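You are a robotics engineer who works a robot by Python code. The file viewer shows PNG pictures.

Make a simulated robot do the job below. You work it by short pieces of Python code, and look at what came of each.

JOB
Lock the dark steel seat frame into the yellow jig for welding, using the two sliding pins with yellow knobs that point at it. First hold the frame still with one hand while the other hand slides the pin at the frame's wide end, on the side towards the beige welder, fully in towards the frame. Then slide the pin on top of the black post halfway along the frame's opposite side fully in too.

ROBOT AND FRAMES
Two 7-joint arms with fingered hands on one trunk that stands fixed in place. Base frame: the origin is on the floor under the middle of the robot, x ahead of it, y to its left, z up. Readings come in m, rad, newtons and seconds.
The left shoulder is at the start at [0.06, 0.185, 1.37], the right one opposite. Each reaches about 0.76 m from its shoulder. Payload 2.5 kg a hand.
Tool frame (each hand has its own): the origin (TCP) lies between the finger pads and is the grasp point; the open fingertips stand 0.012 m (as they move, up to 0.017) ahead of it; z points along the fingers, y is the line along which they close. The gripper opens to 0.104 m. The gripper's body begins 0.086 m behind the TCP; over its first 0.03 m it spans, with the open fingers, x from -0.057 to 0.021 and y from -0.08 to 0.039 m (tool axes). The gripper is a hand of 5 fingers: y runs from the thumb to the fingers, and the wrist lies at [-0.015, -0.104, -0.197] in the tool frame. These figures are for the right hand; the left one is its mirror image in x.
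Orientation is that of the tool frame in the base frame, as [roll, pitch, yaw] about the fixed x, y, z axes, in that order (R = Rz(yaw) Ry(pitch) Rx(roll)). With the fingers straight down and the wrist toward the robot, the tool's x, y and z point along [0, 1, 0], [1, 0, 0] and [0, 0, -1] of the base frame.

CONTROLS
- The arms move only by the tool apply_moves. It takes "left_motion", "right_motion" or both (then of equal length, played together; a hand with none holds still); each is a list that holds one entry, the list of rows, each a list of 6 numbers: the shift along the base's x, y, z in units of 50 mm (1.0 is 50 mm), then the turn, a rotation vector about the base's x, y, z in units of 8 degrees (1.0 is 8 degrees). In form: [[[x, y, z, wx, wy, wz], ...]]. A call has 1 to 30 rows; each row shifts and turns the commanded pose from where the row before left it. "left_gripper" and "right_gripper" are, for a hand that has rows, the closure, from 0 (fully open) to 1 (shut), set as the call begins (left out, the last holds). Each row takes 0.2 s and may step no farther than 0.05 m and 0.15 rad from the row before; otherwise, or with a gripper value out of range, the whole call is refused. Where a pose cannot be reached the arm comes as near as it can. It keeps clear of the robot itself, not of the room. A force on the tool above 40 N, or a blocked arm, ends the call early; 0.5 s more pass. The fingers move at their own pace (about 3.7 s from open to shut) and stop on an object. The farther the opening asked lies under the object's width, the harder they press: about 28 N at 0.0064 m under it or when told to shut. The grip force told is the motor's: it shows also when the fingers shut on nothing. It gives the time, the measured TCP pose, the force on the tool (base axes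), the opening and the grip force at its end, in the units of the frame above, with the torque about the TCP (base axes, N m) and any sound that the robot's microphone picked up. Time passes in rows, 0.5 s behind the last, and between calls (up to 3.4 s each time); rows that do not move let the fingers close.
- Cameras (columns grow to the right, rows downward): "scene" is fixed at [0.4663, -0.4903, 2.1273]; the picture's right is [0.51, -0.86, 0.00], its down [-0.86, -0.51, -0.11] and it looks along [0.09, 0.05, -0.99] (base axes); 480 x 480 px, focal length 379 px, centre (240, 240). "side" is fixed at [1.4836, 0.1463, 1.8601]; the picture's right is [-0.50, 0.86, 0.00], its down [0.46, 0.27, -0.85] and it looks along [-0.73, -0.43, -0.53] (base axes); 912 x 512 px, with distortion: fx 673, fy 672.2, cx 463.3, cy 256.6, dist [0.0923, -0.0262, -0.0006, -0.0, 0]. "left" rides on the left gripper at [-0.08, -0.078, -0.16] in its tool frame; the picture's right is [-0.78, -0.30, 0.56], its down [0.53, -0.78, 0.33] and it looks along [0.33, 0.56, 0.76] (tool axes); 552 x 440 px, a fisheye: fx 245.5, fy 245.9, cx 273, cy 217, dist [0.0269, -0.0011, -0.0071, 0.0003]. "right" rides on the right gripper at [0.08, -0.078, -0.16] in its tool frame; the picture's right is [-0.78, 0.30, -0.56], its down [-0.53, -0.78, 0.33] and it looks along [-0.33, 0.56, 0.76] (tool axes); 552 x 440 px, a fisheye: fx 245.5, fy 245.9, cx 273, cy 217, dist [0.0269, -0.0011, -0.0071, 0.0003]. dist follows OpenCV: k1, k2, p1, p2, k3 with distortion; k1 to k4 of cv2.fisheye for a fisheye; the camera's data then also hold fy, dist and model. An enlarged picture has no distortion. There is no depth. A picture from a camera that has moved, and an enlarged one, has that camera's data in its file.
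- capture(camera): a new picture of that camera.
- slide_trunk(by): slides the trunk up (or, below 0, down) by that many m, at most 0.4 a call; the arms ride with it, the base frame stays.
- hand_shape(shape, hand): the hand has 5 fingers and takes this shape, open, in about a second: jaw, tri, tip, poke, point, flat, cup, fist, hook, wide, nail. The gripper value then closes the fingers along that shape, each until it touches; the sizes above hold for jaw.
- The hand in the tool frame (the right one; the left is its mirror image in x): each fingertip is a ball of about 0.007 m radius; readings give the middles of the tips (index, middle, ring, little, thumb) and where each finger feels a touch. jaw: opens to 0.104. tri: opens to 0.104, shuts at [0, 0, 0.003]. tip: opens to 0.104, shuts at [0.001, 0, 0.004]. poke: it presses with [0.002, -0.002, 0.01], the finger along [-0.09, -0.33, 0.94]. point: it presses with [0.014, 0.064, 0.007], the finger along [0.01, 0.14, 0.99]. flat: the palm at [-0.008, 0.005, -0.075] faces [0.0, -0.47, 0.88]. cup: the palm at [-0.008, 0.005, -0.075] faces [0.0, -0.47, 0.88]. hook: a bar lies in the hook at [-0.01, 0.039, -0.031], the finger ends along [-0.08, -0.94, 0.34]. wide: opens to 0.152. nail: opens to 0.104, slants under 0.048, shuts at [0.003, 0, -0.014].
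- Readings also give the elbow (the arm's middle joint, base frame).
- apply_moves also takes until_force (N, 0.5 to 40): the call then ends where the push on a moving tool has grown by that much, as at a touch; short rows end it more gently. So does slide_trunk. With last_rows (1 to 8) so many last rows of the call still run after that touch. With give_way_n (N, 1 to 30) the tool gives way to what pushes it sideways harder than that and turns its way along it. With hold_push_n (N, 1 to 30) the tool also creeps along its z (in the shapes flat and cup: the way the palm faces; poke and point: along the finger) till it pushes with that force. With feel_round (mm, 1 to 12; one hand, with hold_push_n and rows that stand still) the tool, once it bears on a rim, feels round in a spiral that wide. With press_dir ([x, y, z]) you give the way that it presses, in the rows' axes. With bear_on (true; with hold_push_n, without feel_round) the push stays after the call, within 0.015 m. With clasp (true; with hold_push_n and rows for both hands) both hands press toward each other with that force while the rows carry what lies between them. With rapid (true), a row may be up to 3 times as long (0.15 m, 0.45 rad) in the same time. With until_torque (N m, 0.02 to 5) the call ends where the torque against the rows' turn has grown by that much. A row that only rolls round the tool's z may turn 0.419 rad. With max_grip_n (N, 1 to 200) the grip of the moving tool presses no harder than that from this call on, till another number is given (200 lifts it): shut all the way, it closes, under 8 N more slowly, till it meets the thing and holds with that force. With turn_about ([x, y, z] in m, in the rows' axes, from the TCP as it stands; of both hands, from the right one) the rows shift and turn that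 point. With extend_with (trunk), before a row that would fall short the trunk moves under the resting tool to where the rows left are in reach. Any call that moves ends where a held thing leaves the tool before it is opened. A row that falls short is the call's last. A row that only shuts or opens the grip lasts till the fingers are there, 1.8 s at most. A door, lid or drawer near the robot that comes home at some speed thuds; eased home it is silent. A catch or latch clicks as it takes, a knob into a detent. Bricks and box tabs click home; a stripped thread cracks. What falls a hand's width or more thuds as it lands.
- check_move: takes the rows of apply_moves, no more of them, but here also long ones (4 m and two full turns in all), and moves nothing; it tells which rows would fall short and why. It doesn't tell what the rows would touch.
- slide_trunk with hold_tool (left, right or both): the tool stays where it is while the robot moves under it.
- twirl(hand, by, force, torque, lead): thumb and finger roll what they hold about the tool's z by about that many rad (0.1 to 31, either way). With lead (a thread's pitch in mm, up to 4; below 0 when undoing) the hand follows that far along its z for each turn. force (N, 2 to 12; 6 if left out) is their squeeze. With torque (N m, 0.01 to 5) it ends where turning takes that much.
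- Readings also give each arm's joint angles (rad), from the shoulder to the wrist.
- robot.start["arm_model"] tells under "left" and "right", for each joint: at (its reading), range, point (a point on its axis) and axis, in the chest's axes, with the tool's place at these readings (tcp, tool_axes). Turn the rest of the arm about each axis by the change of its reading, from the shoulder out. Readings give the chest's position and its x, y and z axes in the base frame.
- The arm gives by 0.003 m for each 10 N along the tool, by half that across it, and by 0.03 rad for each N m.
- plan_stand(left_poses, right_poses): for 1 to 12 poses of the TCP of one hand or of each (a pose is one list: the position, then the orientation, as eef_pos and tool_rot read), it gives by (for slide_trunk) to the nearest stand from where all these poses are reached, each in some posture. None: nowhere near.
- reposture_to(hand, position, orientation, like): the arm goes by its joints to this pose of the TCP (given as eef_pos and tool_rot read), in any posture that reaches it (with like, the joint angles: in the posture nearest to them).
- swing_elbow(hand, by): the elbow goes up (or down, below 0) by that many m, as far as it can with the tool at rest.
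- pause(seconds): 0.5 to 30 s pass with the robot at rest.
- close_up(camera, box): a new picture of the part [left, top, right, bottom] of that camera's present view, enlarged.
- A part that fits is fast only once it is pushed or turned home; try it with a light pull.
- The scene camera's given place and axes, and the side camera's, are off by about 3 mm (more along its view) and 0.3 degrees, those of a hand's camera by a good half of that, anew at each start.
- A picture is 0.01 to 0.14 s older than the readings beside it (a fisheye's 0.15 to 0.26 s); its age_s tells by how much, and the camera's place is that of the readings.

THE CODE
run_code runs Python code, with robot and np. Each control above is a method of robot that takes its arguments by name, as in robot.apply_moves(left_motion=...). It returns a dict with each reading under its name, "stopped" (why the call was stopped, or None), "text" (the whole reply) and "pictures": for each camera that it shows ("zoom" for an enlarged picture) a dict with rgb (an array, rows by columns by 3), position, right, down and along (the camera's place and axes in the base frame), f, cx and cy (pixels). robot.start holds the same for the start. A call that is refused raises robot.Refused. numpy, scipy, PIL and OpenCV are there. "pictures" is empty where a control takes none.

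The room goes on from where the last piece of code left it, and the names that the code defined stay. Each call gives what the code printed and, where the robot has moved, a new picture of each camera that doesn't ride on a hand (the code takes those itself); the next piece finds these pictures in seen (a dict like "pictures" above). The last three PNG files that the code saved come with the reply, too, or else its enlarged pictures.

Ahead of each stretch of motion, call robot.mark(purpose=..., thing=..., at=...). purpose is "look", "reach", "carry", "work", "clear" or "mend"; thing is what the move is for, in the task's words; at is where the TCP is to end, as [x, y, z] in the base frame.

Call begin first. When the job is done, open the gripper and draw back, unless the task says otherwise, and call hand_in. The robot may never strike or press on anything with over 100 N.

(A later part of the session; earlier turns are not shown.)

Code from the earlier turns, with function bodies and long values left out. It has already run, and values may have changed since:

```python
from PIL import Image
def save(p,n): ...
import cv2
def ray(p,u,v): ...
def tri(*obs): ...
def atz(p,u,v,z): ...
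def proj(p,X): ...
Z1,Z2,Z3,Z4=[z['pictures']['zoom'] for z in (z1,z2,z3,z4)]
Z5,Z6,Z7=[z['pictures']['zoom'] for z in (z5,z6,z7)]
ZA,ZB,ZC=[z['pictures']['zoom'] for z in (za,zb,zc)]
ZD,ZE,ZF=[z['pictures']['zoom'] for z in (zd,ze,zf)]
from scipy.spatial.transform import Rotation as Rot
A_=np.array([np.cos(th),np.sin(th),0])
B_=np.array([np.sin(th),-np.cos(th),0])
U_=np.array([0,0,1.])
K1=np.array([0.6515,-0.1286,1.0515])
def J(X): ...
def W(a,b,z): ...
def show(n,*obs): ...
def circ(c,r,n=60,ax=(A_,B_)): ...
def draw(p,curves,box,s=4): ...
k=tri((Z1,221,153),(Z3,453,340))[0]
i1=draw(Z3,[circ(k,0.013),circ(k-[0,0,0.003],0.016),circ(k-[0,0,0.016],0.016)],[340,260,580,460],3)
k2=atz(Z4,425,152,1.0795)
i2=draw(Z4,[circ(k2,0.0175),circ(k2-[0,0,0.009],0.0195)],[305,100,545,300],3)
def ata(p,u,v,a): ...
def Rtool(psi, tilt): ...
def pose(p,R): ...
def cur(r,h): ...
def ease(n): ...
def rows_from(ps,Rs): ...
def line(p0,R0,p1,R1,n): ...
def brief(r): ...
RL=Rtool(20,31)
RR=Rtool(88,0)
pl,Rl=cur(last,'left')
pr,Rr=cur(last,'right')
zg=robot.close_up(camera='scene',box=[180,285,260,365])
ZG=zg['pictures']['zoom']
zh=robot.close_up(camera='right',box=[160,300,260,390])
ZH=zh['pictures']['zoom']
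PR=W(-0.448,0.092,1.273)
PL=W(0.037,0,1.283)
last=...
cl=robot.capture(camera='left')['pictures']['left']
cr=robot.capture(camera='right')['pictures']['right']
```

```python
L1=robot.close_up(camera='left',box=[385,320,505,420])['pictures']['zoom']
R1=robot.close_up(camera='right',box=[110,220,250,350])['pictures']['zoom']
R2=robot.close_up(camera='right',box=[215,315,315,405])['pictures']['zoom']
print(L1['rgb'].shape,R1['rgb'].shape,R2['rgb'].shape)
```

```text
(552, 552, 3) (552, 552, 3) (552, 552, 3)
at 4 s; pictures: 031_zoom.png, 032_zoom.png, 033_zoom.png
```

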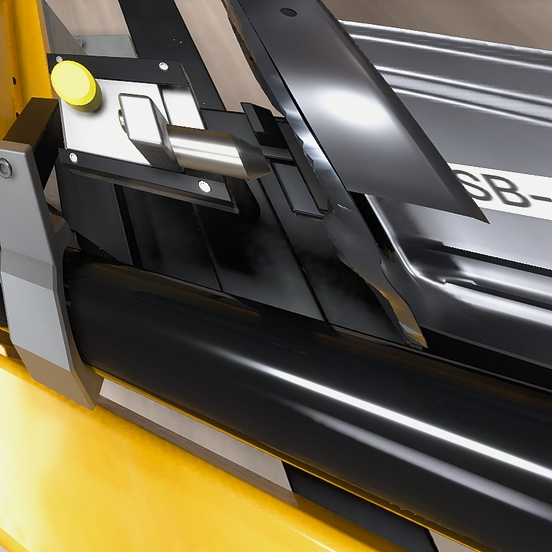

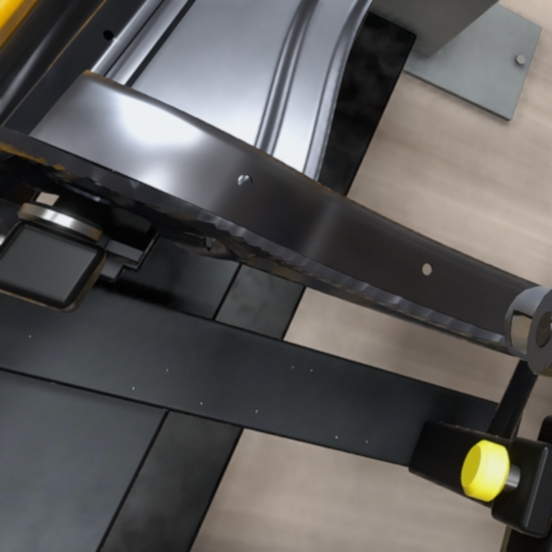

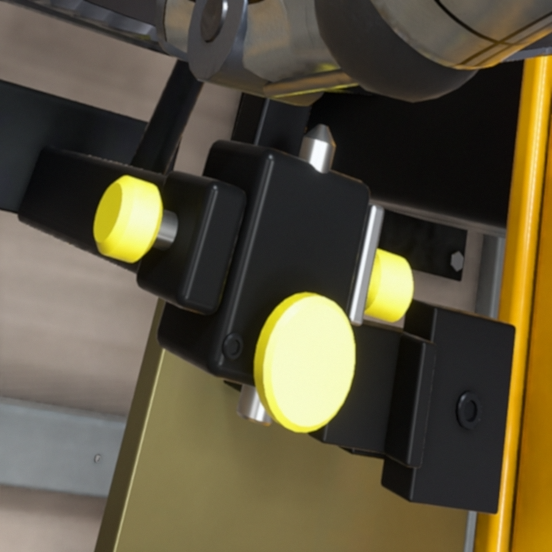

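```python
from scipy.optimize import least_squares
OBS={
'knob1':[('sc',Z1,221,153),('si',Z3,455,339),('l',Z7,136,222),('l',L1,73,82)],
'sa':[('sc',Z1,155,158),('si',Z3,546,374),('l',Z7,102,287),('l',L1,73,157)],
'sb':[('sc',Z1,257,137),('si',Z3,414,394),('l',Z7,135,199),('l',L1,59,59)],
'sc':[('sc',Z1,278,244),('si',Z3,369,294),('l',Z7,250,218),('l',L1,163,66)],
'sd':[('sc',Z1,174,265),('l',Z7,216,317),('l',L1,205,186)],
'h1':[('sc',Z1,282,321),('si',Z3,334,91),('l',Z7,397,186),('l',L1,289,12)],
'h2':[('sc',Z1,449,303),('si',Z3,146,158),('l',Z7,449,42)],
'clamp':[('sc',Z1,121,84),('si',ZD,415,282),('l',Z7,25,289),('l',L1,4,168)],
'rh1':[('sc',ZG,130,191),('si',ZF,604,161),('r',R1,245,180),('r',ZH,452,91)],
'rh2':[('sc',ZG,340,140),('si',ZF,381,247),('r',R1,427,269)],
'rh3':[('sc',Z2,192,115),('si',ZF,86,326)],
'web':[('sc',Z5,87,241),('si',Z6,454,300),('r',ZC,277,254)],
'rcorner':[('si',ZF,780,184),('r',R1,85,72),('r',ZH,220,131)],
'knob2':[('sc',ZB,277,372),('si',Z4,425,152),('r',R2,309,362),('r',ZC,527,378)],
'tip2':[('sc',ZB,225,157),('si',Z4,454,333),('r',R2,322,126)],
'screw2':[('sc',ZB,212,386),('si',Z4,489,188),('r',R2,233,347)],
}
cams=['sc','si','l','r']
def corr(p,d):
    M=np.stack([p['right'],p['down'],p['along']],1)
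    q=dict(p);q['position']=p['position']+M@d[:3];M2=M@Rot.from_rotvec(d[3:]).as_matrix()
    q['right'],q['down'],q['along']=M2.T;return q
def BA(OBS):
    names=list(OBS);X0=np.array([tri(*[o[1:] for o in OBS[n]])[0] for n in names])
    sig=np.array([[.003,.003,.005,.005,.005,.005]]*2+[[.0018,.0018,.003,.003,.003,.003]]*2)
    def res(x):
        D=x[:24].reshape(4,6);X=x[24:].reshape(-1,3);r=list((D/sig).ravel())
        for n,P in zip(names,X):
            for c,p,u,v in OBS[n]:
                q=corr(p,D[cams.index(c)]);dist=(P-q['position'])@q['along']
                r+=list((proj(q,P)[0]-[u,v])*dist/p['f']/0.0007)
        return np.array(r)
    s=least_squares(res,np.r_[np.zeros(24),X0.ravel()],loss='soft_l1',x_scale=0.003)
    print('rms',np.sqrt(np.mean(s.fun[24:]**2)))
    return dict(zip(cams,s.x[:24].reshape(4,6))),dict(zip(names,s.x[24:].reshape(-1,3)))
D,P=BA(OBS)
for c in D:print(c,D[c])
for n in P:print(n,J(P[n]))
for uv in [(272,123),(291,199),(360,100),(378,175)]: print(J(atz(corr(ZG,D['sc']),*uv,1.083)))
for uv in [(385,213),(355,272),(445,245),(420,303)]: print(J(atz(corr(R1,D['r']),*uv,1.083)))
print('stub',J(atz(corr(R2,D['r']),254,418,1.052)),J(atz(corr(R2,D['r']),254,418,1.04)))
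print('pin1 tip',J(atz(corr(L1,D['l']),268,166,1.053)),'cone base',J(atz(corr(L1,D['l']),238,156,1.053)))
```

```text
rms 0.3727326587102302
sc [-0.0002  0.0013  0.0027 -0.0013 -0.0002  0.0018]
si [-0.0003  0.0002 -0.0012 -0.0027 -0.0018 -0.0013]
l [-0.0004 -0.0002 -0.0016 -0.0003  0.     -0.0057]
r [ 0.0009 -0.0009  0.0004  0.0012  0.0039  0.001 ]
knob1 [-0.0007  0.0002  1.0473]
sa [ 0.0117 -0.0422  1.0286]
sb [0.0117 0.0225 1.0288]
sc [-0.0574  0.0227  1.029 ]
sd [-0.058  -0.0424  1.0304]
h1 [-0.1247  0.0246  1.1031]
h2 [-0.1262  0.1192  1.0746]
clamp [ 0.0669 -0.0567  1.0172]
rh1 [-0.4549  0.0252  1.1042]
rh2 [-0.4535  0.1201  1.0752]
rh3 [-0.44    0.2454  1.0611]
web [-0.2899 -0.0152  1.0117]
rcorner [-0.4393 -0.0465  1.0937]
knob2 [-0.5476  0.2673  1.073 ]
tip2 [-0.475   0.2679  1.0468]
screw2 [-0.5504  0.2467  1.0554]
[-0.4394  0.0914  1.083 ]
[-0.4743  0.0932  1.083 ]
[-0.4373  0.1325  1.083 ]
[-0.4717  0.1338  1.083 ]
[-0.4393  0.0881  1.083 ]
[-0.468   0.0871  1.083 ]
[-0.4415  0.1217  1.083 ]
[-0.4698  0.121   1.083 ]
stub [-0.5682  0.265   1.052 ] [-0.5697  0.2731  1.04  ]
pin1 tip [-0.0895 -0.0324  1.053 ] cone base [-0.0791 -0.0303  1.053 ]
at 4 s; pictures: none, as the robot has not moved
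```

```python
last=robot.slide_trunk(by=-0.2)
brief(last);print(last['text'])
cl=robot.capture(camera='left')['pictures']['left'];cr=robot.capture(camera='right')['pictures']['right']
Image.fromarray(np.hstack([cl['rgb'],cr['rgb']])).save('a.png')
S1=robot.close_up(camera='side',box=[500,300,660,440])['pictures']['zoom'];save(S1,'b.png')
S2=robot.close_up(camera='side',box=[380,205,550,300])['pictures']['zoom'];save(S2,'c.png')
```

```text
t 6.4 stopped None
left jig [ 0.0367 -0.0014  1.0837] F(a,b,z) [0.  0.7 0. ] w 0.0032 gf 0.0
right jig [-0.4479  0.0914  1.0711] F(a,b,z) [ 0.2 -1.1  0. ] w 0.0721 gf 0.0
time: 6.4
left_eef_pos: [0.6779, -0.103, 1.0837]
left_tool_rot: [2.601, -0.002, 1.087]
left_wrist_force: [0.5, -0.5, 0.0]
left_moment: [0.0, 0.0, 0.0]
left_grip_width: 0.0032
left_finger_force: 0.0
left_shape: jaw
left_fingertips: [[-0.0064, 0.0088, 0.005], [0.0113, 0.008, 0.0042], [0.0268, 0.0091, 0.0005], [0.0425, 0.0114, -0.0126], [0.0008, -0.0085, 0.0027]]
left_joint angles: [1.428, 0.009, -1.107, 0.908, 0.7, -0.724, 0.485]
left_elbow: [0.3297, 0.1704, 1.1419]
right_eef_pos: [0.3798, -0.4962, 1.0711]
right_tool_rot: [3.137, -0.003, 2.264]
right_wrist_force: [-0.6, 0.9, 0.0]
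right_moment: [0.0, -0.01, 0.03]
right_grip_width: 0.0721
right_finger_force: 0.0
right_shape: jaw
right_fingertips: [[0.0061, 0.0425, 0.0038], [-0.0108, 0.0421, 0.0036], [-0.0276, 0.0443, 0.0006], [-0.0438, 0.0449, -0.0137], [0.0002, -0.0437, 0.0026]]
right_joint angles: [-0.084, 1.782, 0.143, 1.096, 2.32, -1.433, -1.127]
right_elbow: [0.0844, -0.4479, 1.2275]
trunk travel left (down, up): [-0.565, 0.375]
chest position: [0.0, -0.0002, 1.1702]
chest axes: [[1.0, 0.0, 0.0], [0.0, 1.0, 0.0], [0.0, 0.0, 1.0]]
at 6 s; pictures: scene, side, a.png, b.png, c.png
```

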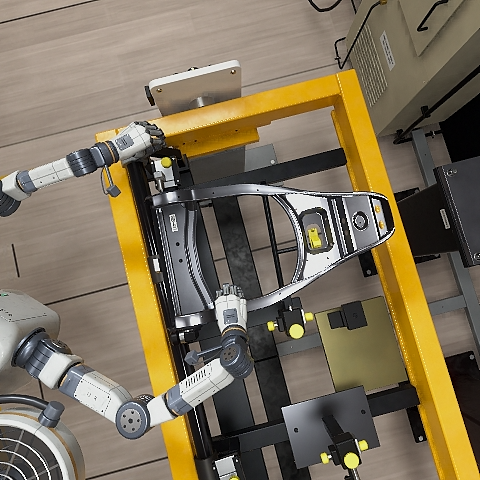

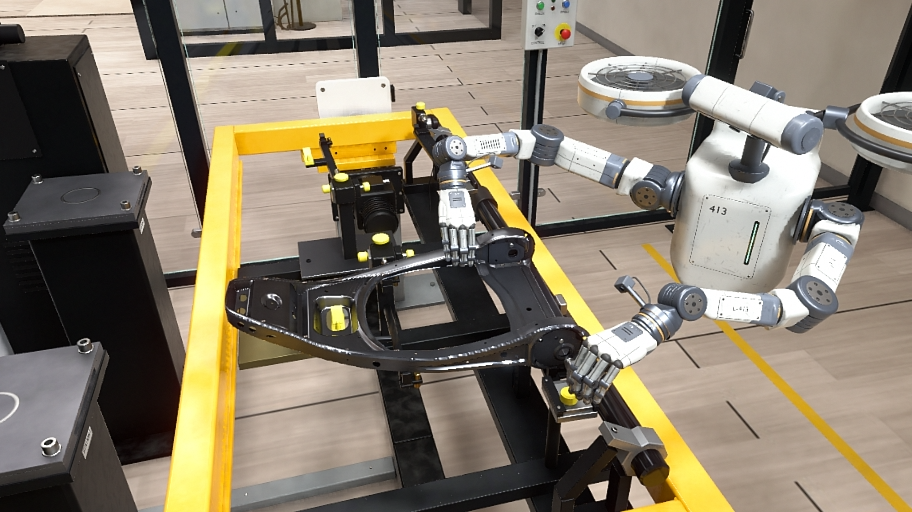

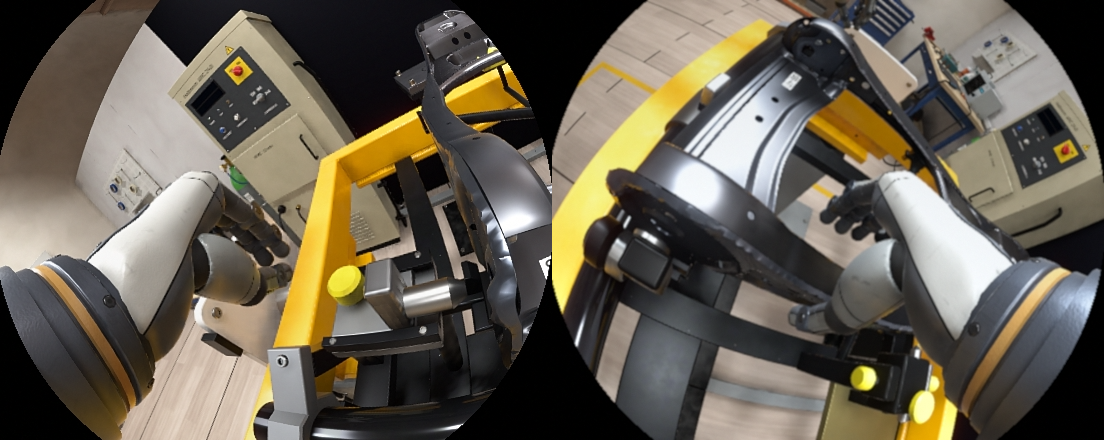

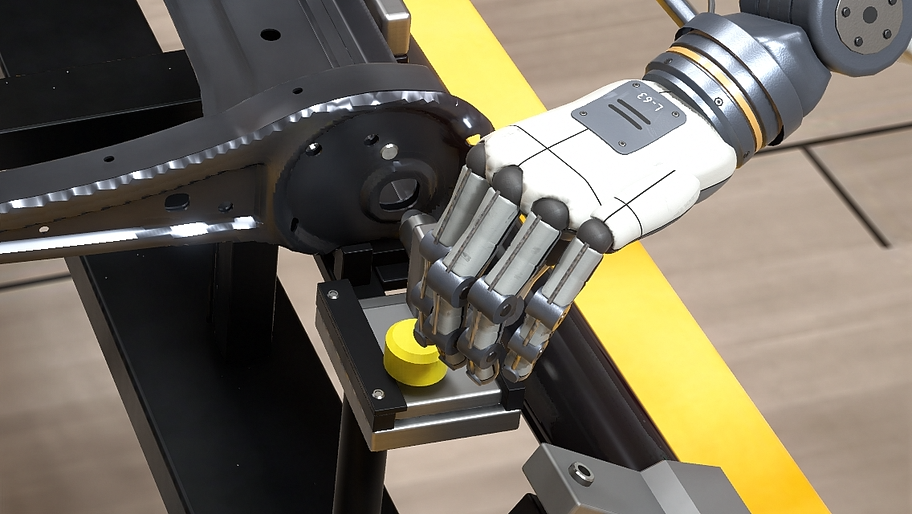

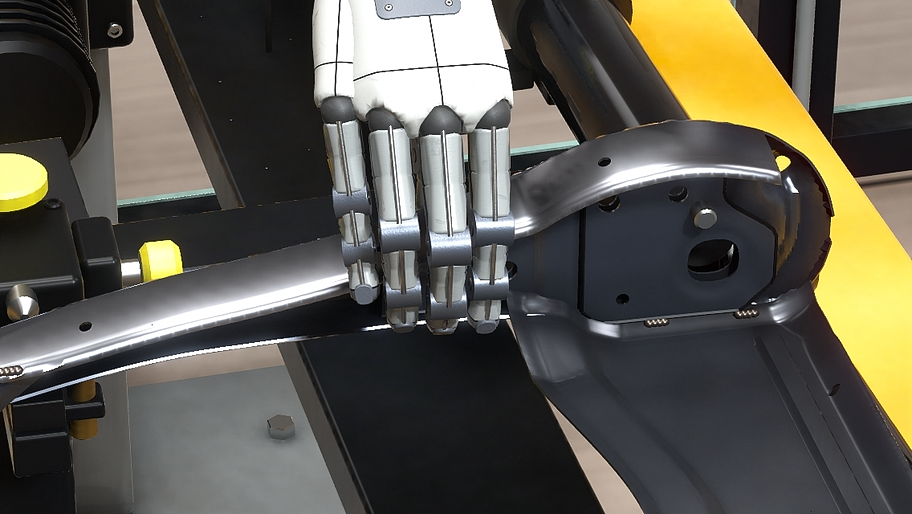

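```python
L2=robot.close_up(camera='left',box=[300,230,480,370])['pictures']['zoom']
R3=robot.close_up(camera='right',box=[150,190,310,350])['pictures']['zoom']
R4=robot.close_up(camera='right',box=[280,330,400,435])['pictures']['zoom']
for n in ['knob1','sa','sc','sd']: print(n,proj(corr(L2,D['l']),P[n]))
for n in ['rh1','rh2']: print(n,proj(corr(R3,D['r']),P[n]))
for n in ['knob2','screw2']: print(n,proj(corr(R4,D['r']),P[n]))
```

```text
knob1 [[ 80.1253 162.1938]]
sa [[ 65.1597 290.2905]]
sc [[242.6054 117.335 ]]
sd [[278.3309 290.5381]]
rh1 [[223.345   72.7604]]
rh2 [[499.1336 281.4829]]
knob2 [[360.0642 334.8121]]
screw2 [[269.6115 314.3023]]
at 6 s; pictures: 040_zoom.png, 041_zoom.png, 042_zoom.png
```

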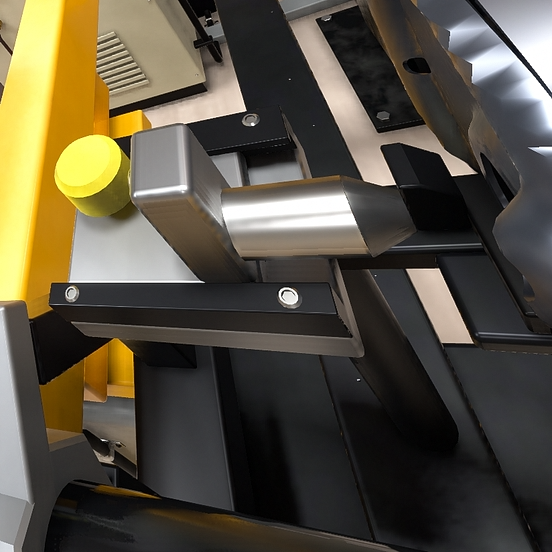

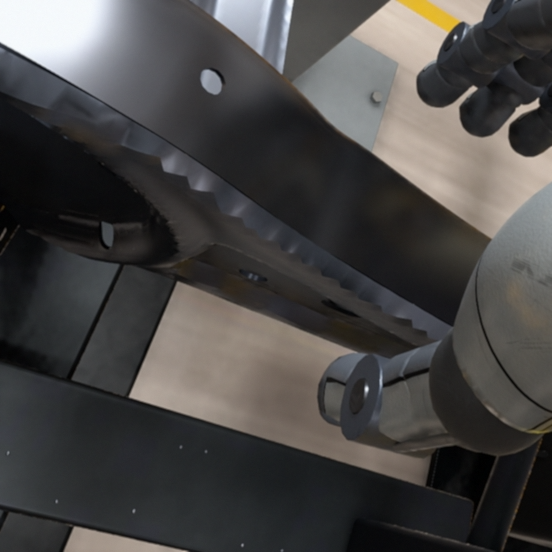

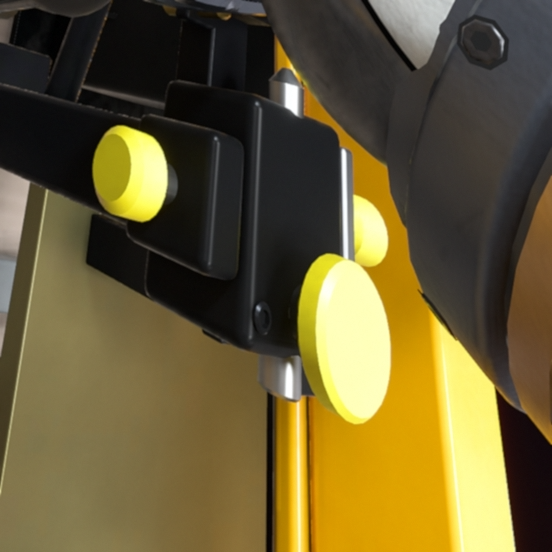

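```python
OBS['knob1'].append(('l',L2,86,163));OBS['sa'].append(('l',L2,72,294));OBS['sc'].append(('l',L2,251,120));OBS['sd'].append(('l',L2,289,296))
OBS['rh1'].append(('r',R3,212,81));OBS['knob2'].append(('r',R4,354,338));OBS['screw2'].append(('r',R4,262,318));OBS['tip2'].append(('r',R4,286,69))
D,P=BA(OBS)
for c in D:print(c,D[c])
for n in P:print(n,J(P[n]))
def atb(p,u,v,b):
    o,d=ray(p,u,v);return o+d*(b-(o-K1)@B_)/(d@B_)
q=corr(L2,D['l'])
print('pin tip',J(atb(q,408,209,-0.0255)),'hole',J(atb(q,497,180,-0.0255)))
q=corr(R3,D['r'])
for uv,z in [((400,172),1.084),((470,226),1.079),((340,275),1.082),((420,320),1.077)]: print(J(atz(q,*uv,z)))
print('stub end',J(tri((corr(R4,D['r']),283,396),(corr(R2,D['r']),254,418))[0]))
def tips(r,h):
    p,R=cur(r,h);return np.array([J(p+R.apply(t)) for t in r[h+'_fingertips']])
print(tips(last,'left'));print(tips(last,'right'))
```

```text
rms 0.44487336917968096
sc [ 0.0001  0.001   0.0006 -0.0025  0.0001  0.0005]
si [-0.0004  0.0002 -0.0069 -0.0041 -0.0021 -0.0014]
l [-0.0025  0.0014 -0.0012 -0.0035  0.0045 -0.0104]
r [ 0.0013 -0.0004  0.0006 -0.0016 -0.0005 -0.0001]
knob1 [-0.0003 -0.0004  1.0439]
sa [ 0.0121 -0.0433  1.0246]
sb [0.0122 0.0219 1.0251]
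sc [-0.0575  0.0223  1.0252]
sd [-0.058  -0.0433  1.0258]
h1 [-0.1247  0.0244  1.1003]
h2 [-0.1262  0.1195  1.0718]
clamp [ 0.0676 -0.0579  1.0132]
rh1 [-0.4566  0.0251  1.101 ]
rh2 [-0.455   0.1206  1.0721]
rh3 [-0.4415  0.2466  1.0577]
web [-0.2908 -0.0158  1.0079]
rcorner [-0.4407 -0.047   1.0907]
knob2 [-0.5496  0.2687  1.0698]
tip2 [-0.4767  0.2691  1.0431]
screw2 [-0.5527  0.248   1.0518]
pin tip [-0.0907 -0.0255  1.0358] hole [-0.1076 -0.0255  1.045 ]
[-0.4451  0.0773  1.084 ]
[-0.4462  0.1042  1.079 ]
[-0.4743  0.0721  1.082 ]
[-0.4741  0.0982  1.077 ]
stub end [-0.5715  0.2695  1.0444]
[[ 0.0343  0.0104  1.0839]
 [ 0.0505  0.0032  1.0842]
 [ 0.0647 -0.0031  1.088 ]
 [ 0.0777 -0.013   1.1005]
 [ 0.0355 -0.0072  1.077 ]]
[[-0.4052  0.087   1.0675]
 [-0.4062  0.1038  1.0677]
 [-0.4047  0.1207  1.0706]
 [-0.4048  0.137   1.0849]
 [-0.4915  0.0894  1.0683]]
at 6 s; pictures: none, as the robot has not moved
```

```python
def tipw(r,h):
    p,R=cur(r,h);return np.array([p+R.apply(t) for t in r[h+'_fingertips']])
def balls(p,c,T,box=None,s=2):
    im=p['rgb'].copy()
    if box is None: box=[0,0,im.shape[1],im.shape[0]]
    im=cv2.resize(im[box[1]:box[3],box[0]:box[2]],None,fx=s,fy=s,interpolation=cv2.INTER_CUBIC)
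    for q,col in((p,(0,255,0)),(corr(p,D[c]),(255,0,0))):
        for t in T:
            uv=(proj(q,t)[0]-box[:2])*s;r=0.007*p['f']/((t-q['position'])@q['along'])*s
            cv2.circle(im,tuple(int(x) for x in uv),int(r),col,1)
    return im
TL,TR=tipw(last,'left'),tipw(last,'right')
T1=robot.close_up(camera='scene',box=[125,110,195,180])['pictures']['zoom']
T2=robot.close_up(camera='scene',box=[195,270,265,340])['pictures']['zoom']
L3=robot.close_up(camera='left',box=[240,215,370,325])['pictures']['zoom']
Image.fromarray(np.hstack([balls(S1,'si',TL,[370,240,570,420],3),balls(S2,'si',TR,[330,200,530,380],3)])).save('a.png')
Image.fromarray(np.hstack([balls(T1,'sc',TL,s=1),balls(T2,'sc',TR,s=1)])).save('b.png')
Image.fromarray(np.hstack([balls(L3,'l',TL,s=1),balls(R3,'r',TR,s=1)])).save('c.png')
```

```text
at 6 s; pictures: a.png, b.png, c.png
```

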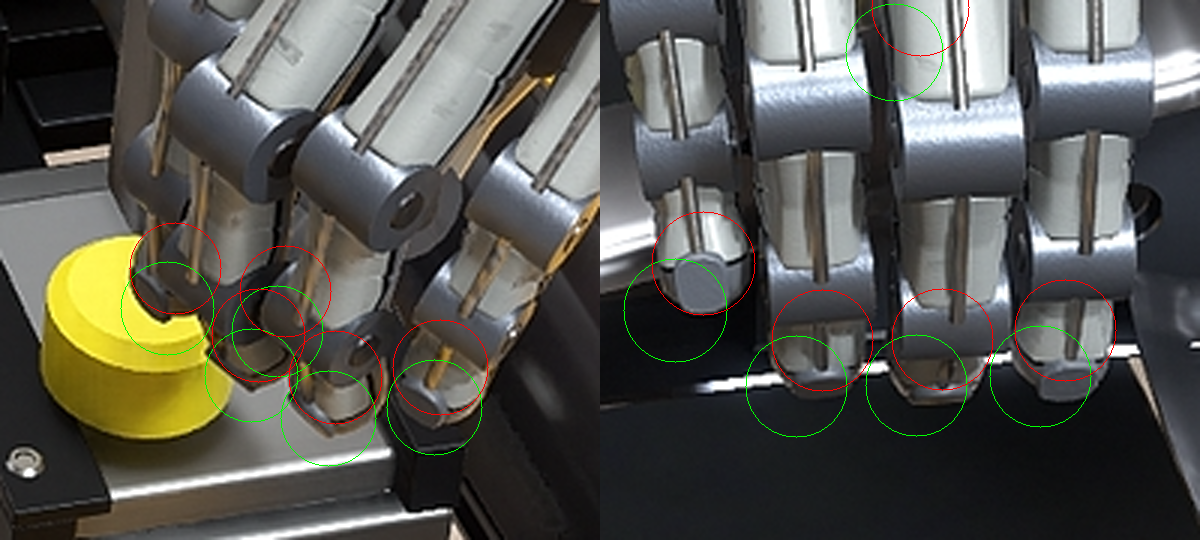

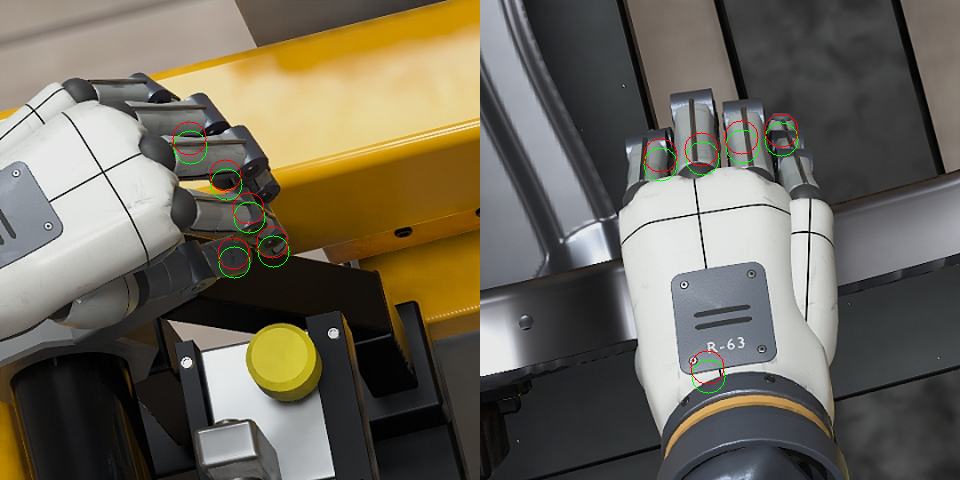

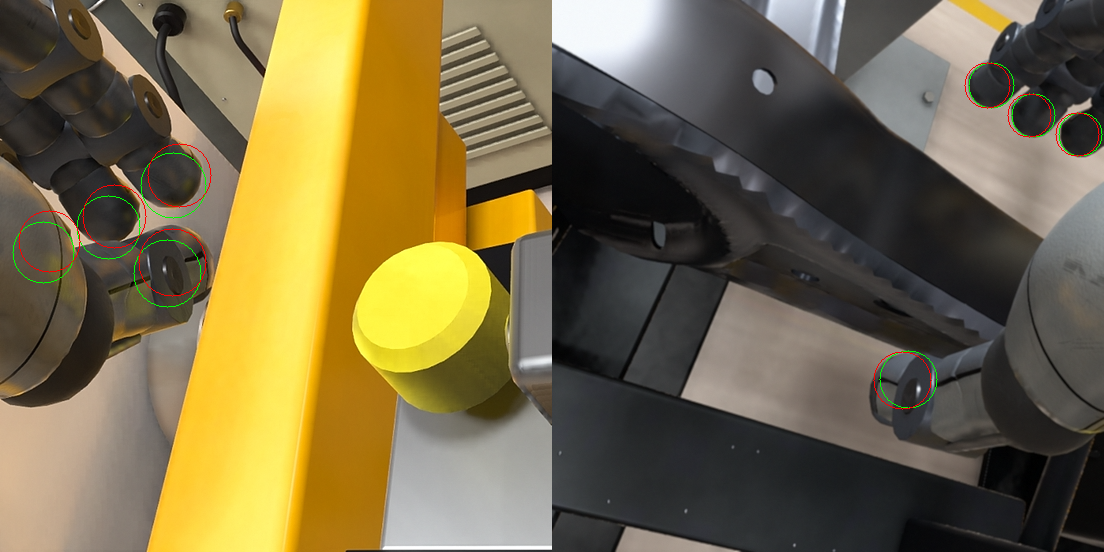

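```python
pr,Rr=cur(last,'right')
G=W(-0.458,0.092,1.064)
robot.mark(purpose='reach',thing='seat frame, to hold it still',at=[float(x) for x in G])
last=robot.apply_moves(right_motion=[line(pr,Rr,G,Rr,3)+[[0]*6]*6],right_gripper=1.0,max_grip_n=16)
brief(last);print(last['text']);print(tips(last,'right'))
S2=robot.close_up(camera='side',box=[380,205,550,300])['pictures']['zoom'];save(S2,'b.png')
R3b=robot.close_up(camera='right',box=[150,190,310,350])['pictures']['zoom']
L2b=robot.close_up(camera='left',box=[300,230,480,370])['pictures']['zoom']
Image.fromarray(np.hstack([L2b['rgb'],R3b['rgb']])).save('a.png')
```

```text
t 8.7 stopped None
left jig [ 0.0358 -0.0015  1.0836] F(a,b,z) [-0.9 -0.5  0.1] w 0.0032 gf 0.3
right jig [-0.4586  0.0914  1.0637] F(a,b,z) [-0.1 -0.1  1.1] w 0.0207 gf 0.0
time: 8.7
left_eef_pos: [0.6771, -0.1035, 1.0836]
left_tool_rot: [2.601, -0.002, 1.087]
left_wrist_force: [-1.0, -0.2, 0.1]
left_mean force: [-0.03, 0.06, 0.15]
left_moment: [0.01, -0.01, 0.02]
left_grip_width: 0.0032
left_finger_force: 0.3
left_shape: jaw
left_fingertips: [[-0.0064, 0.0088, 0.005], [0.0113, 0.008, 0.0042], [0.0268, 0.0091, 0.0005], [0.0425, 0.0114, -0.0126], [0.0008, -0.0085, 0.0027]]
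left_joint angles: [1.426, 0.009, -1.108, 0.908, 0.698, -0.723, 0.485]
left_elbow: [0.3284, 0.1698, 1.1381]
right_eef_pos: [0.3719, -0.5034, 1.0637]
right_tool_rot: [3.137, -0.001, 2.264]
right_wrist_force: [-0.1, 0.0, 1.1]
right_mean force: [0.23, 0.29, 0.17]
right_moment: [-0.01, 0.0, 0.0]
right_grip_width: 0.0207
right_finger_force: 0.0
right_shape: jaw
right_fingertips: [[0.006, 0.0122, 0.0053], [-0.0116, 0.0127, 0.0049], [-0.0264, 0.0194, 0.001], [-0.0435, 0.0208, -0.0121], [-0.0003, -0.0257, 0.0034]]
right_touch: [[0.0063, 0.0156, -0.0143], -, [-0.0291, 0.0167, -0.0055], [-0.0428, 0.018, -0.0083], -]
right_joint angles: [-0.014, 1.74, 0.108, 1.096, 2.269, -1.454, -1.136]
right_elbow: [0.083, -0.4519, 1.2207]
right joints allow a turn about the tool's z of: [0.0, -0.524]
trunk travel left (down, up): [-0.565, 0.375]
chest position: [0.0, -0.0001, 1.1701]
chest axes: [[1.0, 0.0, 0.0], [0.0, 1.0, -0.0001], [0.0, 0.0001, 1.0]]
[[-0.4461  0.0859  1.0585]
 [-0.4463  0.1035  1.0588]
 [-0.4402  0.1186  1.0628]
 [-0.4396  0.1357  1.0759]
 [-0.4842  0.0907  1.0602]]
at 9 s; pictures: scene, side, b.png, a.png
```

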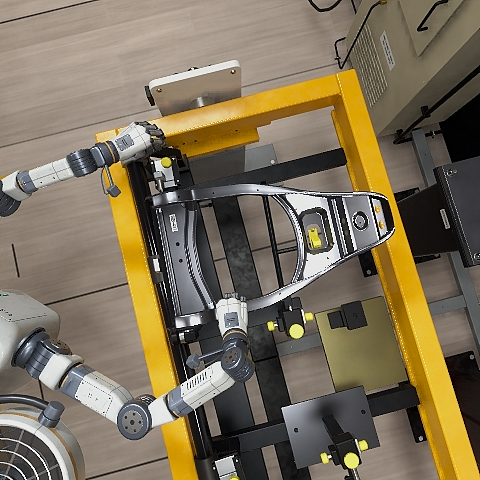

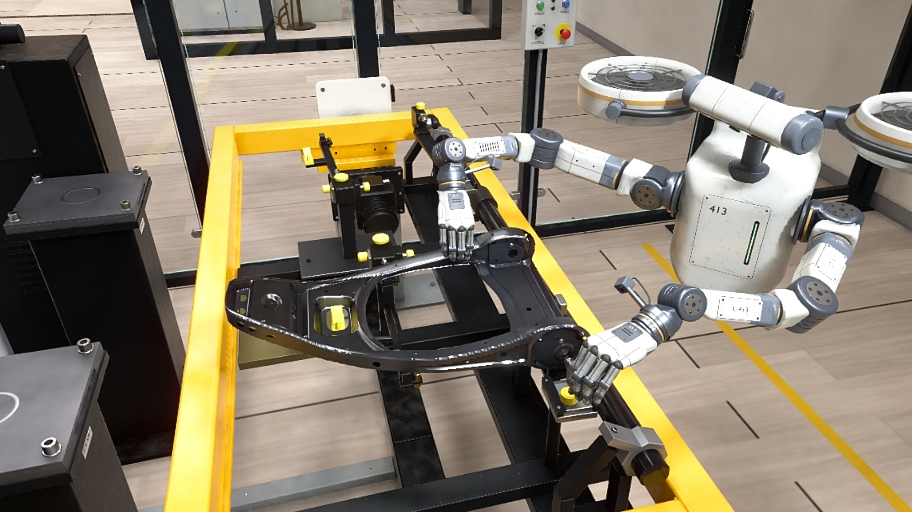

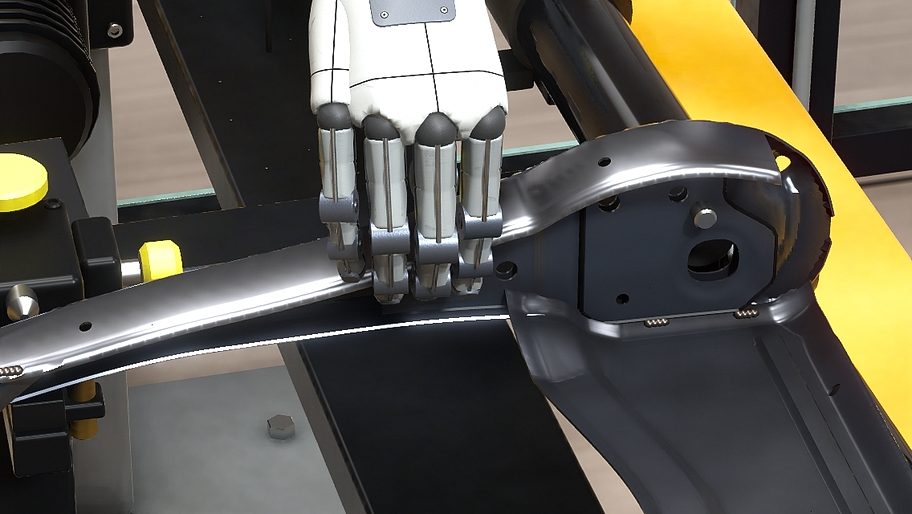

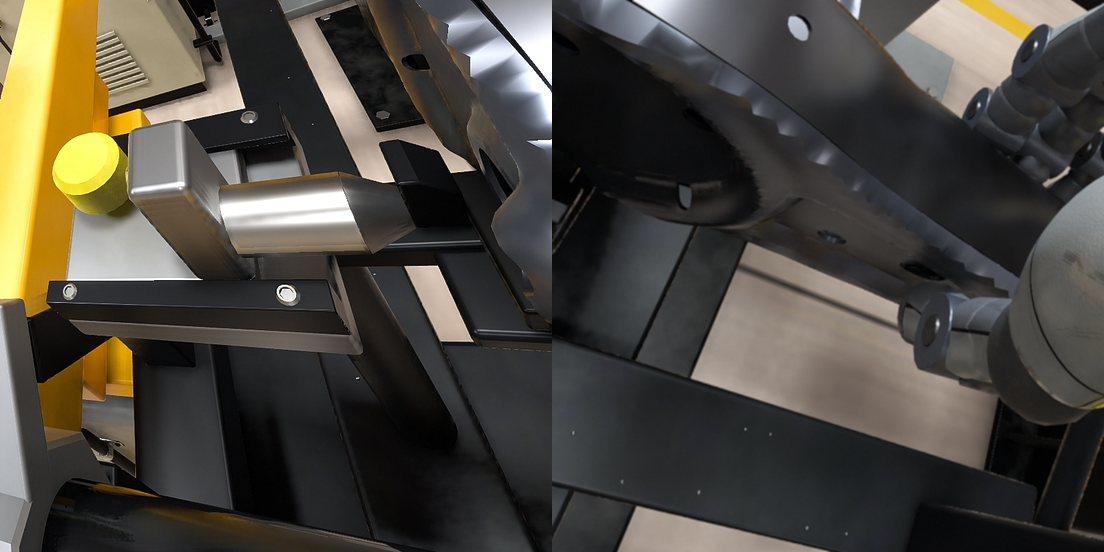

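```python
last=robot.pause(seconds=0.8)
brief(last);print(last.get('right_touch'),last['right_mean force'],last['right_moment']);print(tips(last,'right'))
S2=robot.close_up(camera='side',box=[380,205,550,300])['pictures']['zoom'];save(S2,'b.png')
R3b=robot.close_up(camera='right',box=[150,190,310,350])['pictures']['zoom']
L2b=robot.close_up(camera='left',box=[300,230,480,370])['pictures']['zoom']
Image.fromarray(np.hstack([L2b['rgb'],R3b['rgb']])).save('a.png')
```

```text
t 9.5 stopped None
left jig [ 0.0363 -0.0014  1.0832] F(a,b,z) [ 1.  -0.6 -0.4] w 0.0032 gf 0.0
right jig [-0.4563  0.0915  1.0627] F(a,b,z) [ 4.4  1.  -0.1] w 0.0152 gf 16.3
[[0.0084, 0.0139, -0.0149], [-0.0128, 0.0143, -0.0097], [-0.0288, 0.0156, -0.006], [-0.0431, 0.0175, -0.0086], [0.0002, -0.0184, 0.0013]] [2.61, 1.98, -0.08] [-0.26, 0.21, 0.0]
[[-0.448   0.0848  1.0592]
 [-0.4518  0.1024  1.061 ]
 [-0.439   0.1192  1.0629]
 [-0.4372  0.1358  1.0747]
 [-0.4809  0.0899  1.0608]]
at 9 s; pictures: scene, side, b.png, a.png
```

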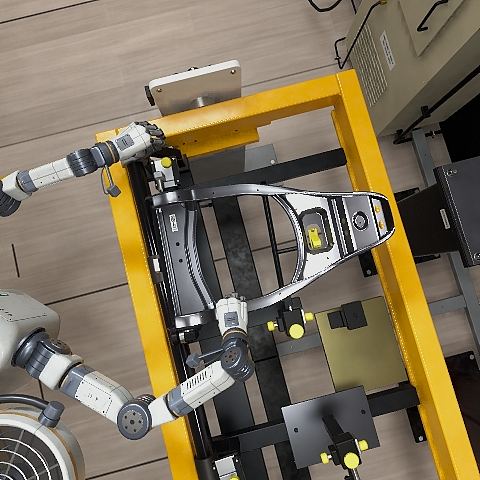

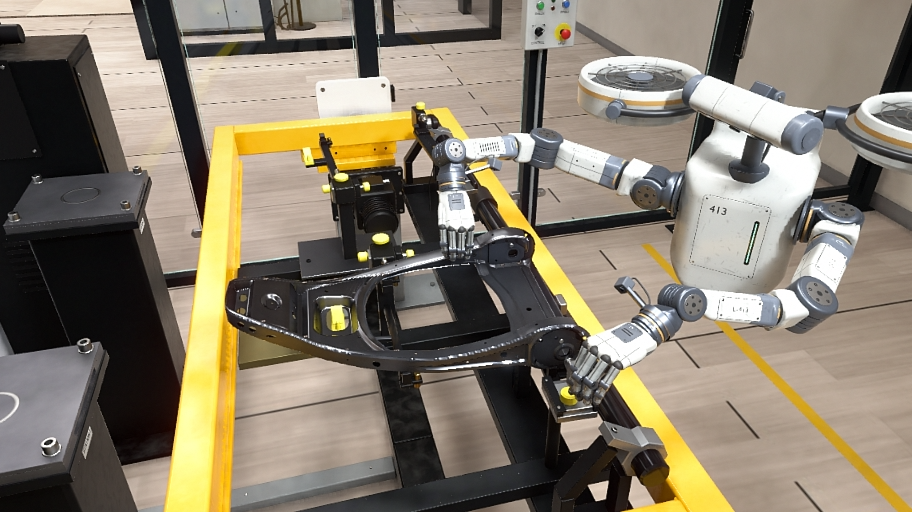

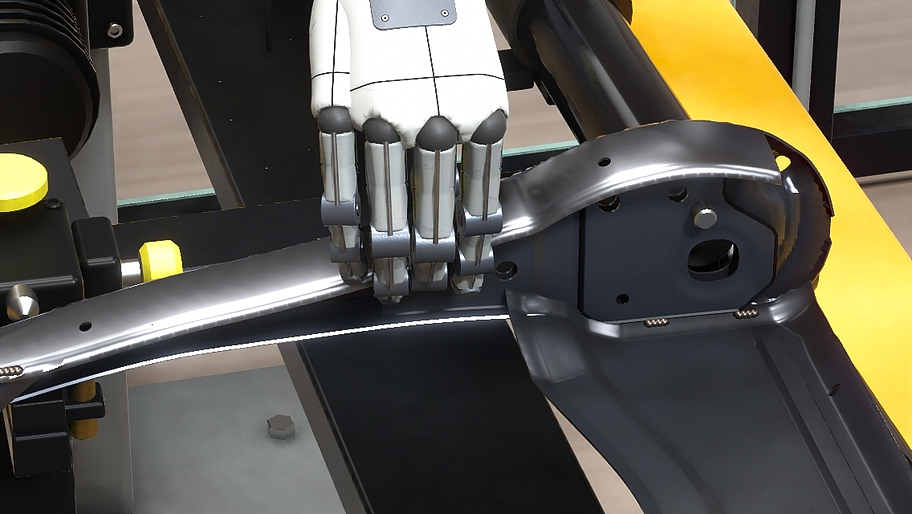

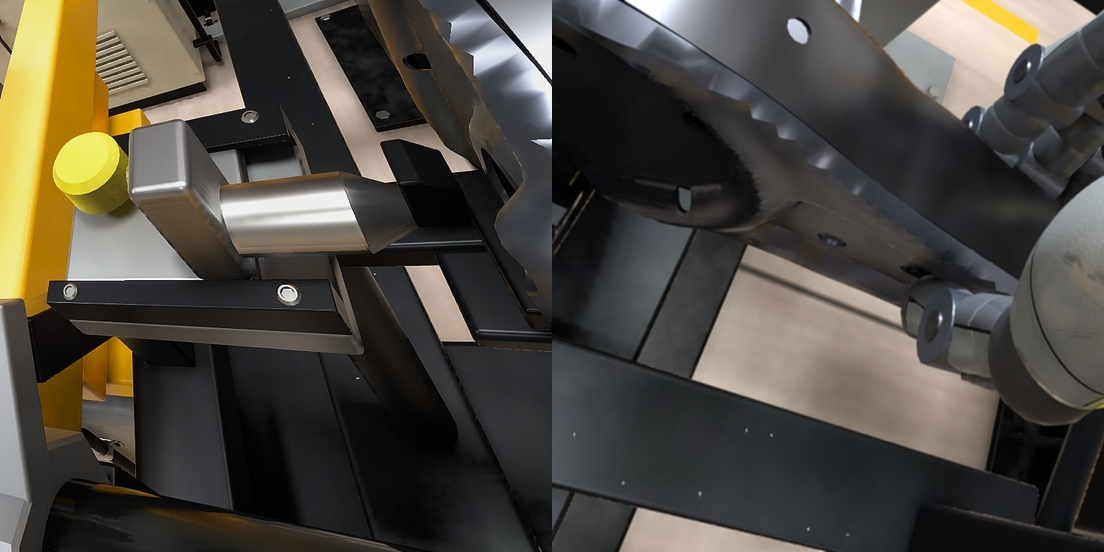

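```python
pl,Rl=cur(last,'left')
G=W(0.033,0.0,1.0405)
robot.mark(purpose='reach',thing="yellow knob of the pin at the frame's wide end",at=[float(x) for x in G])
last=robot.apply_moves(left_motion=[line(pl,Rl,G,Rl,5)])
brief(last);print(last.get('left_touch'),last.get('right_touch'));print(tips(last,'left'))
S1=robot.close_up(camera='side',box=[500,300,660,440])['pictures']['zoom'];save(S1,'b.png')
T1=robot.close_up(camera='scene',box=[130,130,200,200])['pictures']['zoom'];save(T1,'c.png')
L4=robot.close_up(camera='left',box=[230,170,460,340])['pictures']['zoom'];save(L4,'a.png')
```

```text
t 10.9 stopped None
left jig [ 0.0342 -0.0003  1.041 ] F(a,b,z) [ 0.1 -0.4  0.6] w 0.0032 gf 0.1
right jig [-0.4566  0.0913  1.063 ] F(a,b,z) [ 4.4 -0.7  0.2] w 0.0122 gf 16.2
None [[0.0082, 0.0138, -0.015], [-0.0134, 0.0152, -0.0105], [-0.0288, 0.0166, -0.0053], [-0.0429, 0.017, -0.0094], [-0.0003, -0.0183, 0.0042]]
[[ 0.0317  0.0114  1.0412]
 [ 0.0479  0.0042  1.0415]
 [ 0.0621 -0.002   1.0452]
 [ 0.0752 -0.0119  1.0576]
 [ 0.0329 -0.0061  1.0343]]
at 11 s; pictures: scene, side, b.png, c.png, a.png
```

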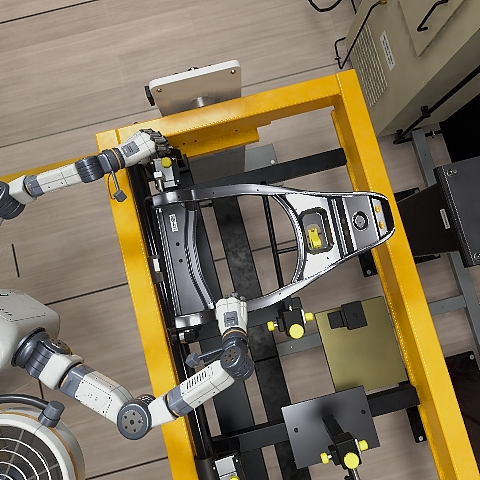

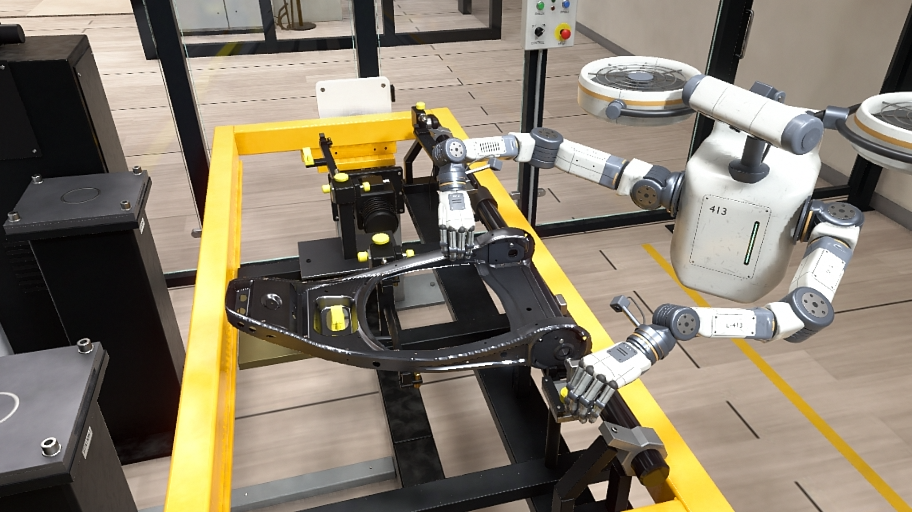

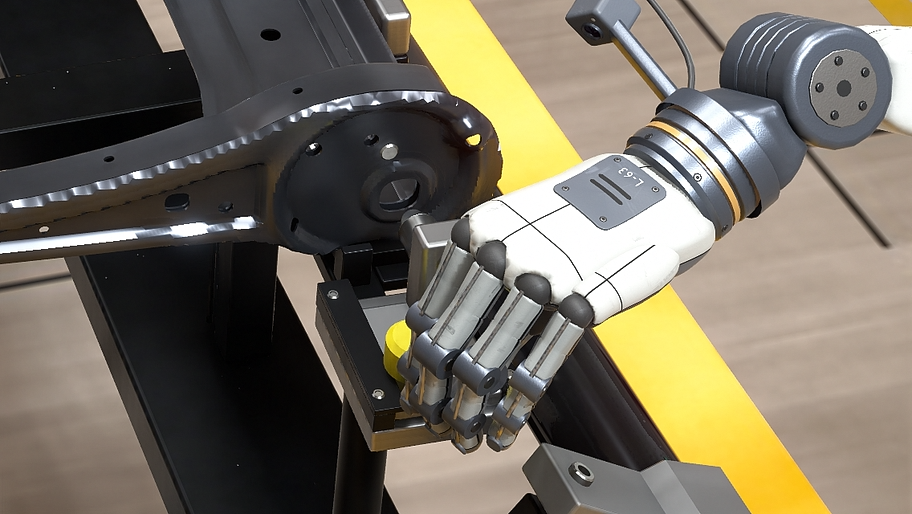

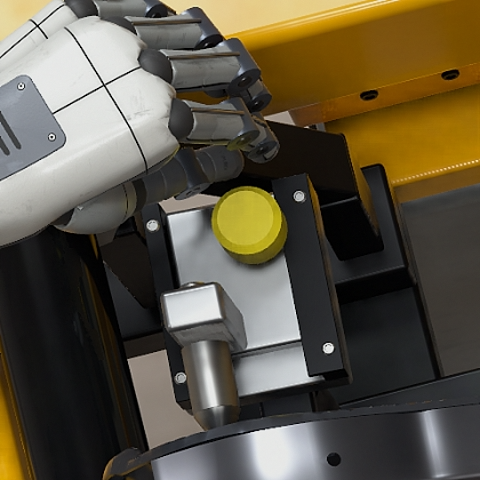

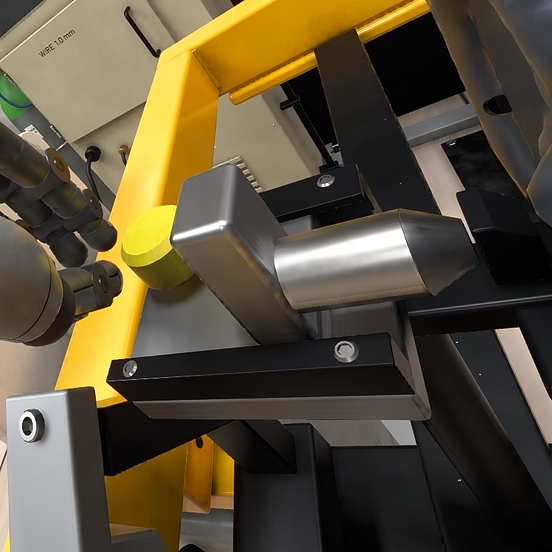

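```python
def steps(v,n): return [[float(x) for x in np.array(v)/0.05]+[0,0,0]]*n
robot.mark(purpose='work',thing="pin at the frame's wide end",at=[float(x) for x in W(-0.01,0,1.0405)])
last=robot.apply_moves(left_motion=[steps(-A_*0.003,20)],until_force=15)
brief(last);print(last['text']);print(tips(last,'left'))
S1=robot.close_up(camera='side',box=[500,300,660,440])['pictures']['zoom'];save(S1,'b.png')
T1b=robot.close_up(camera='scene',box=[130,135,200,205])['pictures']['zoom'];save(T1b,'c.png')
L5=robot.close_up(camera='left',box=[230,170,460,340])['pictures']['zoom'];save(L5,'a.png')
```

```text
t 15.4 stopped None
left jig [-0.018  -0.0008  1.0388] F(a,b,z) [12.1  0.5  2.9] w 0.0024 gf 0.1
right jig [-0.4563  0.0915  1.0628] F(a,b,z) [ 1.9 -1.   0.6] w 0.0133 gf 16.0
time: 15.4
left_eef_pos: [0.6376, -0.14, 1.0388]
left_tool_rot: [2.606, -0.006, 1.096]
left_wrist_force: [9.3, 7.7, 2.9]
left_moment: [0.01, 0.03, 0.0]
left_grip_width: 0.0024
left_finger_force: 0.1
left_shape: jaw
left_fingertips: [[-0.0079, 0.0109, 0.005], [0.0113, 0.008, 0.0042], [0.0268, 0.0091, 0.0005], [0.0425, 0.0114, -0.0126], [0.0031, -0.0081, 0.0027]]
left_touch: [[-0.0097, 0.0102, -0.0029], -, -, -, [-0.0037, -0.0078, 0.0015]]
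left_joint angles: [1.281, -0.016, -1.124, 1.108, 0.408, -0.817, 0.719]
left_elbow: [0.3218, 0.1644, 1.0993]
right_eef_pos: [0.3736, -0.5019, 1.0628]
right_tool_rot: [-3.129, 0.005, 2.268]
right_wrist_force: [0.8, 2.0, 0.6]
right_moment: [-0.33, 0.23, 0.1]
right_grip_width: 0.0133
right_finger_force: 16.0
right_shape: jaw
right_fingertips: [[0.0063, 0.0083, 0.0038], [-0.0113, 0.0052, 0.0015], [-0.027, 0.0184, -0.0003], [-0.0439, 0.0195, -0.0118], [-0.0003, -0.0238, 0.0038]]
right_touch: [[0.0066, 0.0142, -0.015], [-0.0128, 0.0149, -0.0101], [-0.0295, 0.0158, -0.0056], [-0.0419, 0.0173, -0.0085], [0.0013, -0.0194, 0.0031]]
right_joint angles: [-0.016, 1.744, 0.105, 1.103, 2.262, -1.452, -1.136]
right_elbow: [0.0825, -0.4518, 1.2196]
left joints allow a turn about the tool's z of: [0.349, -1.047]
trunk travel left (down, up): [-0.565, 0.375]
chest position: [0.0006, 0.001, 1.1708]
chest axes: [[1.0, 0.0, -0.0013], [0.0, 1.0, -0.0012], [0.0013, 0.0012, 1.0]]
heard: click
[[-0.0211  0.0131  1.04  ]
 [-0.0042  0.0036  1.0393]
 [ 0.0099 -0.0028  1.0432]
 [ 0.0229 -0.0127  1.0557]
 [-0.017  -0.0072  1.0324]]
at 15 s; pictures: scene, side, b.png, c.png, a.png
```

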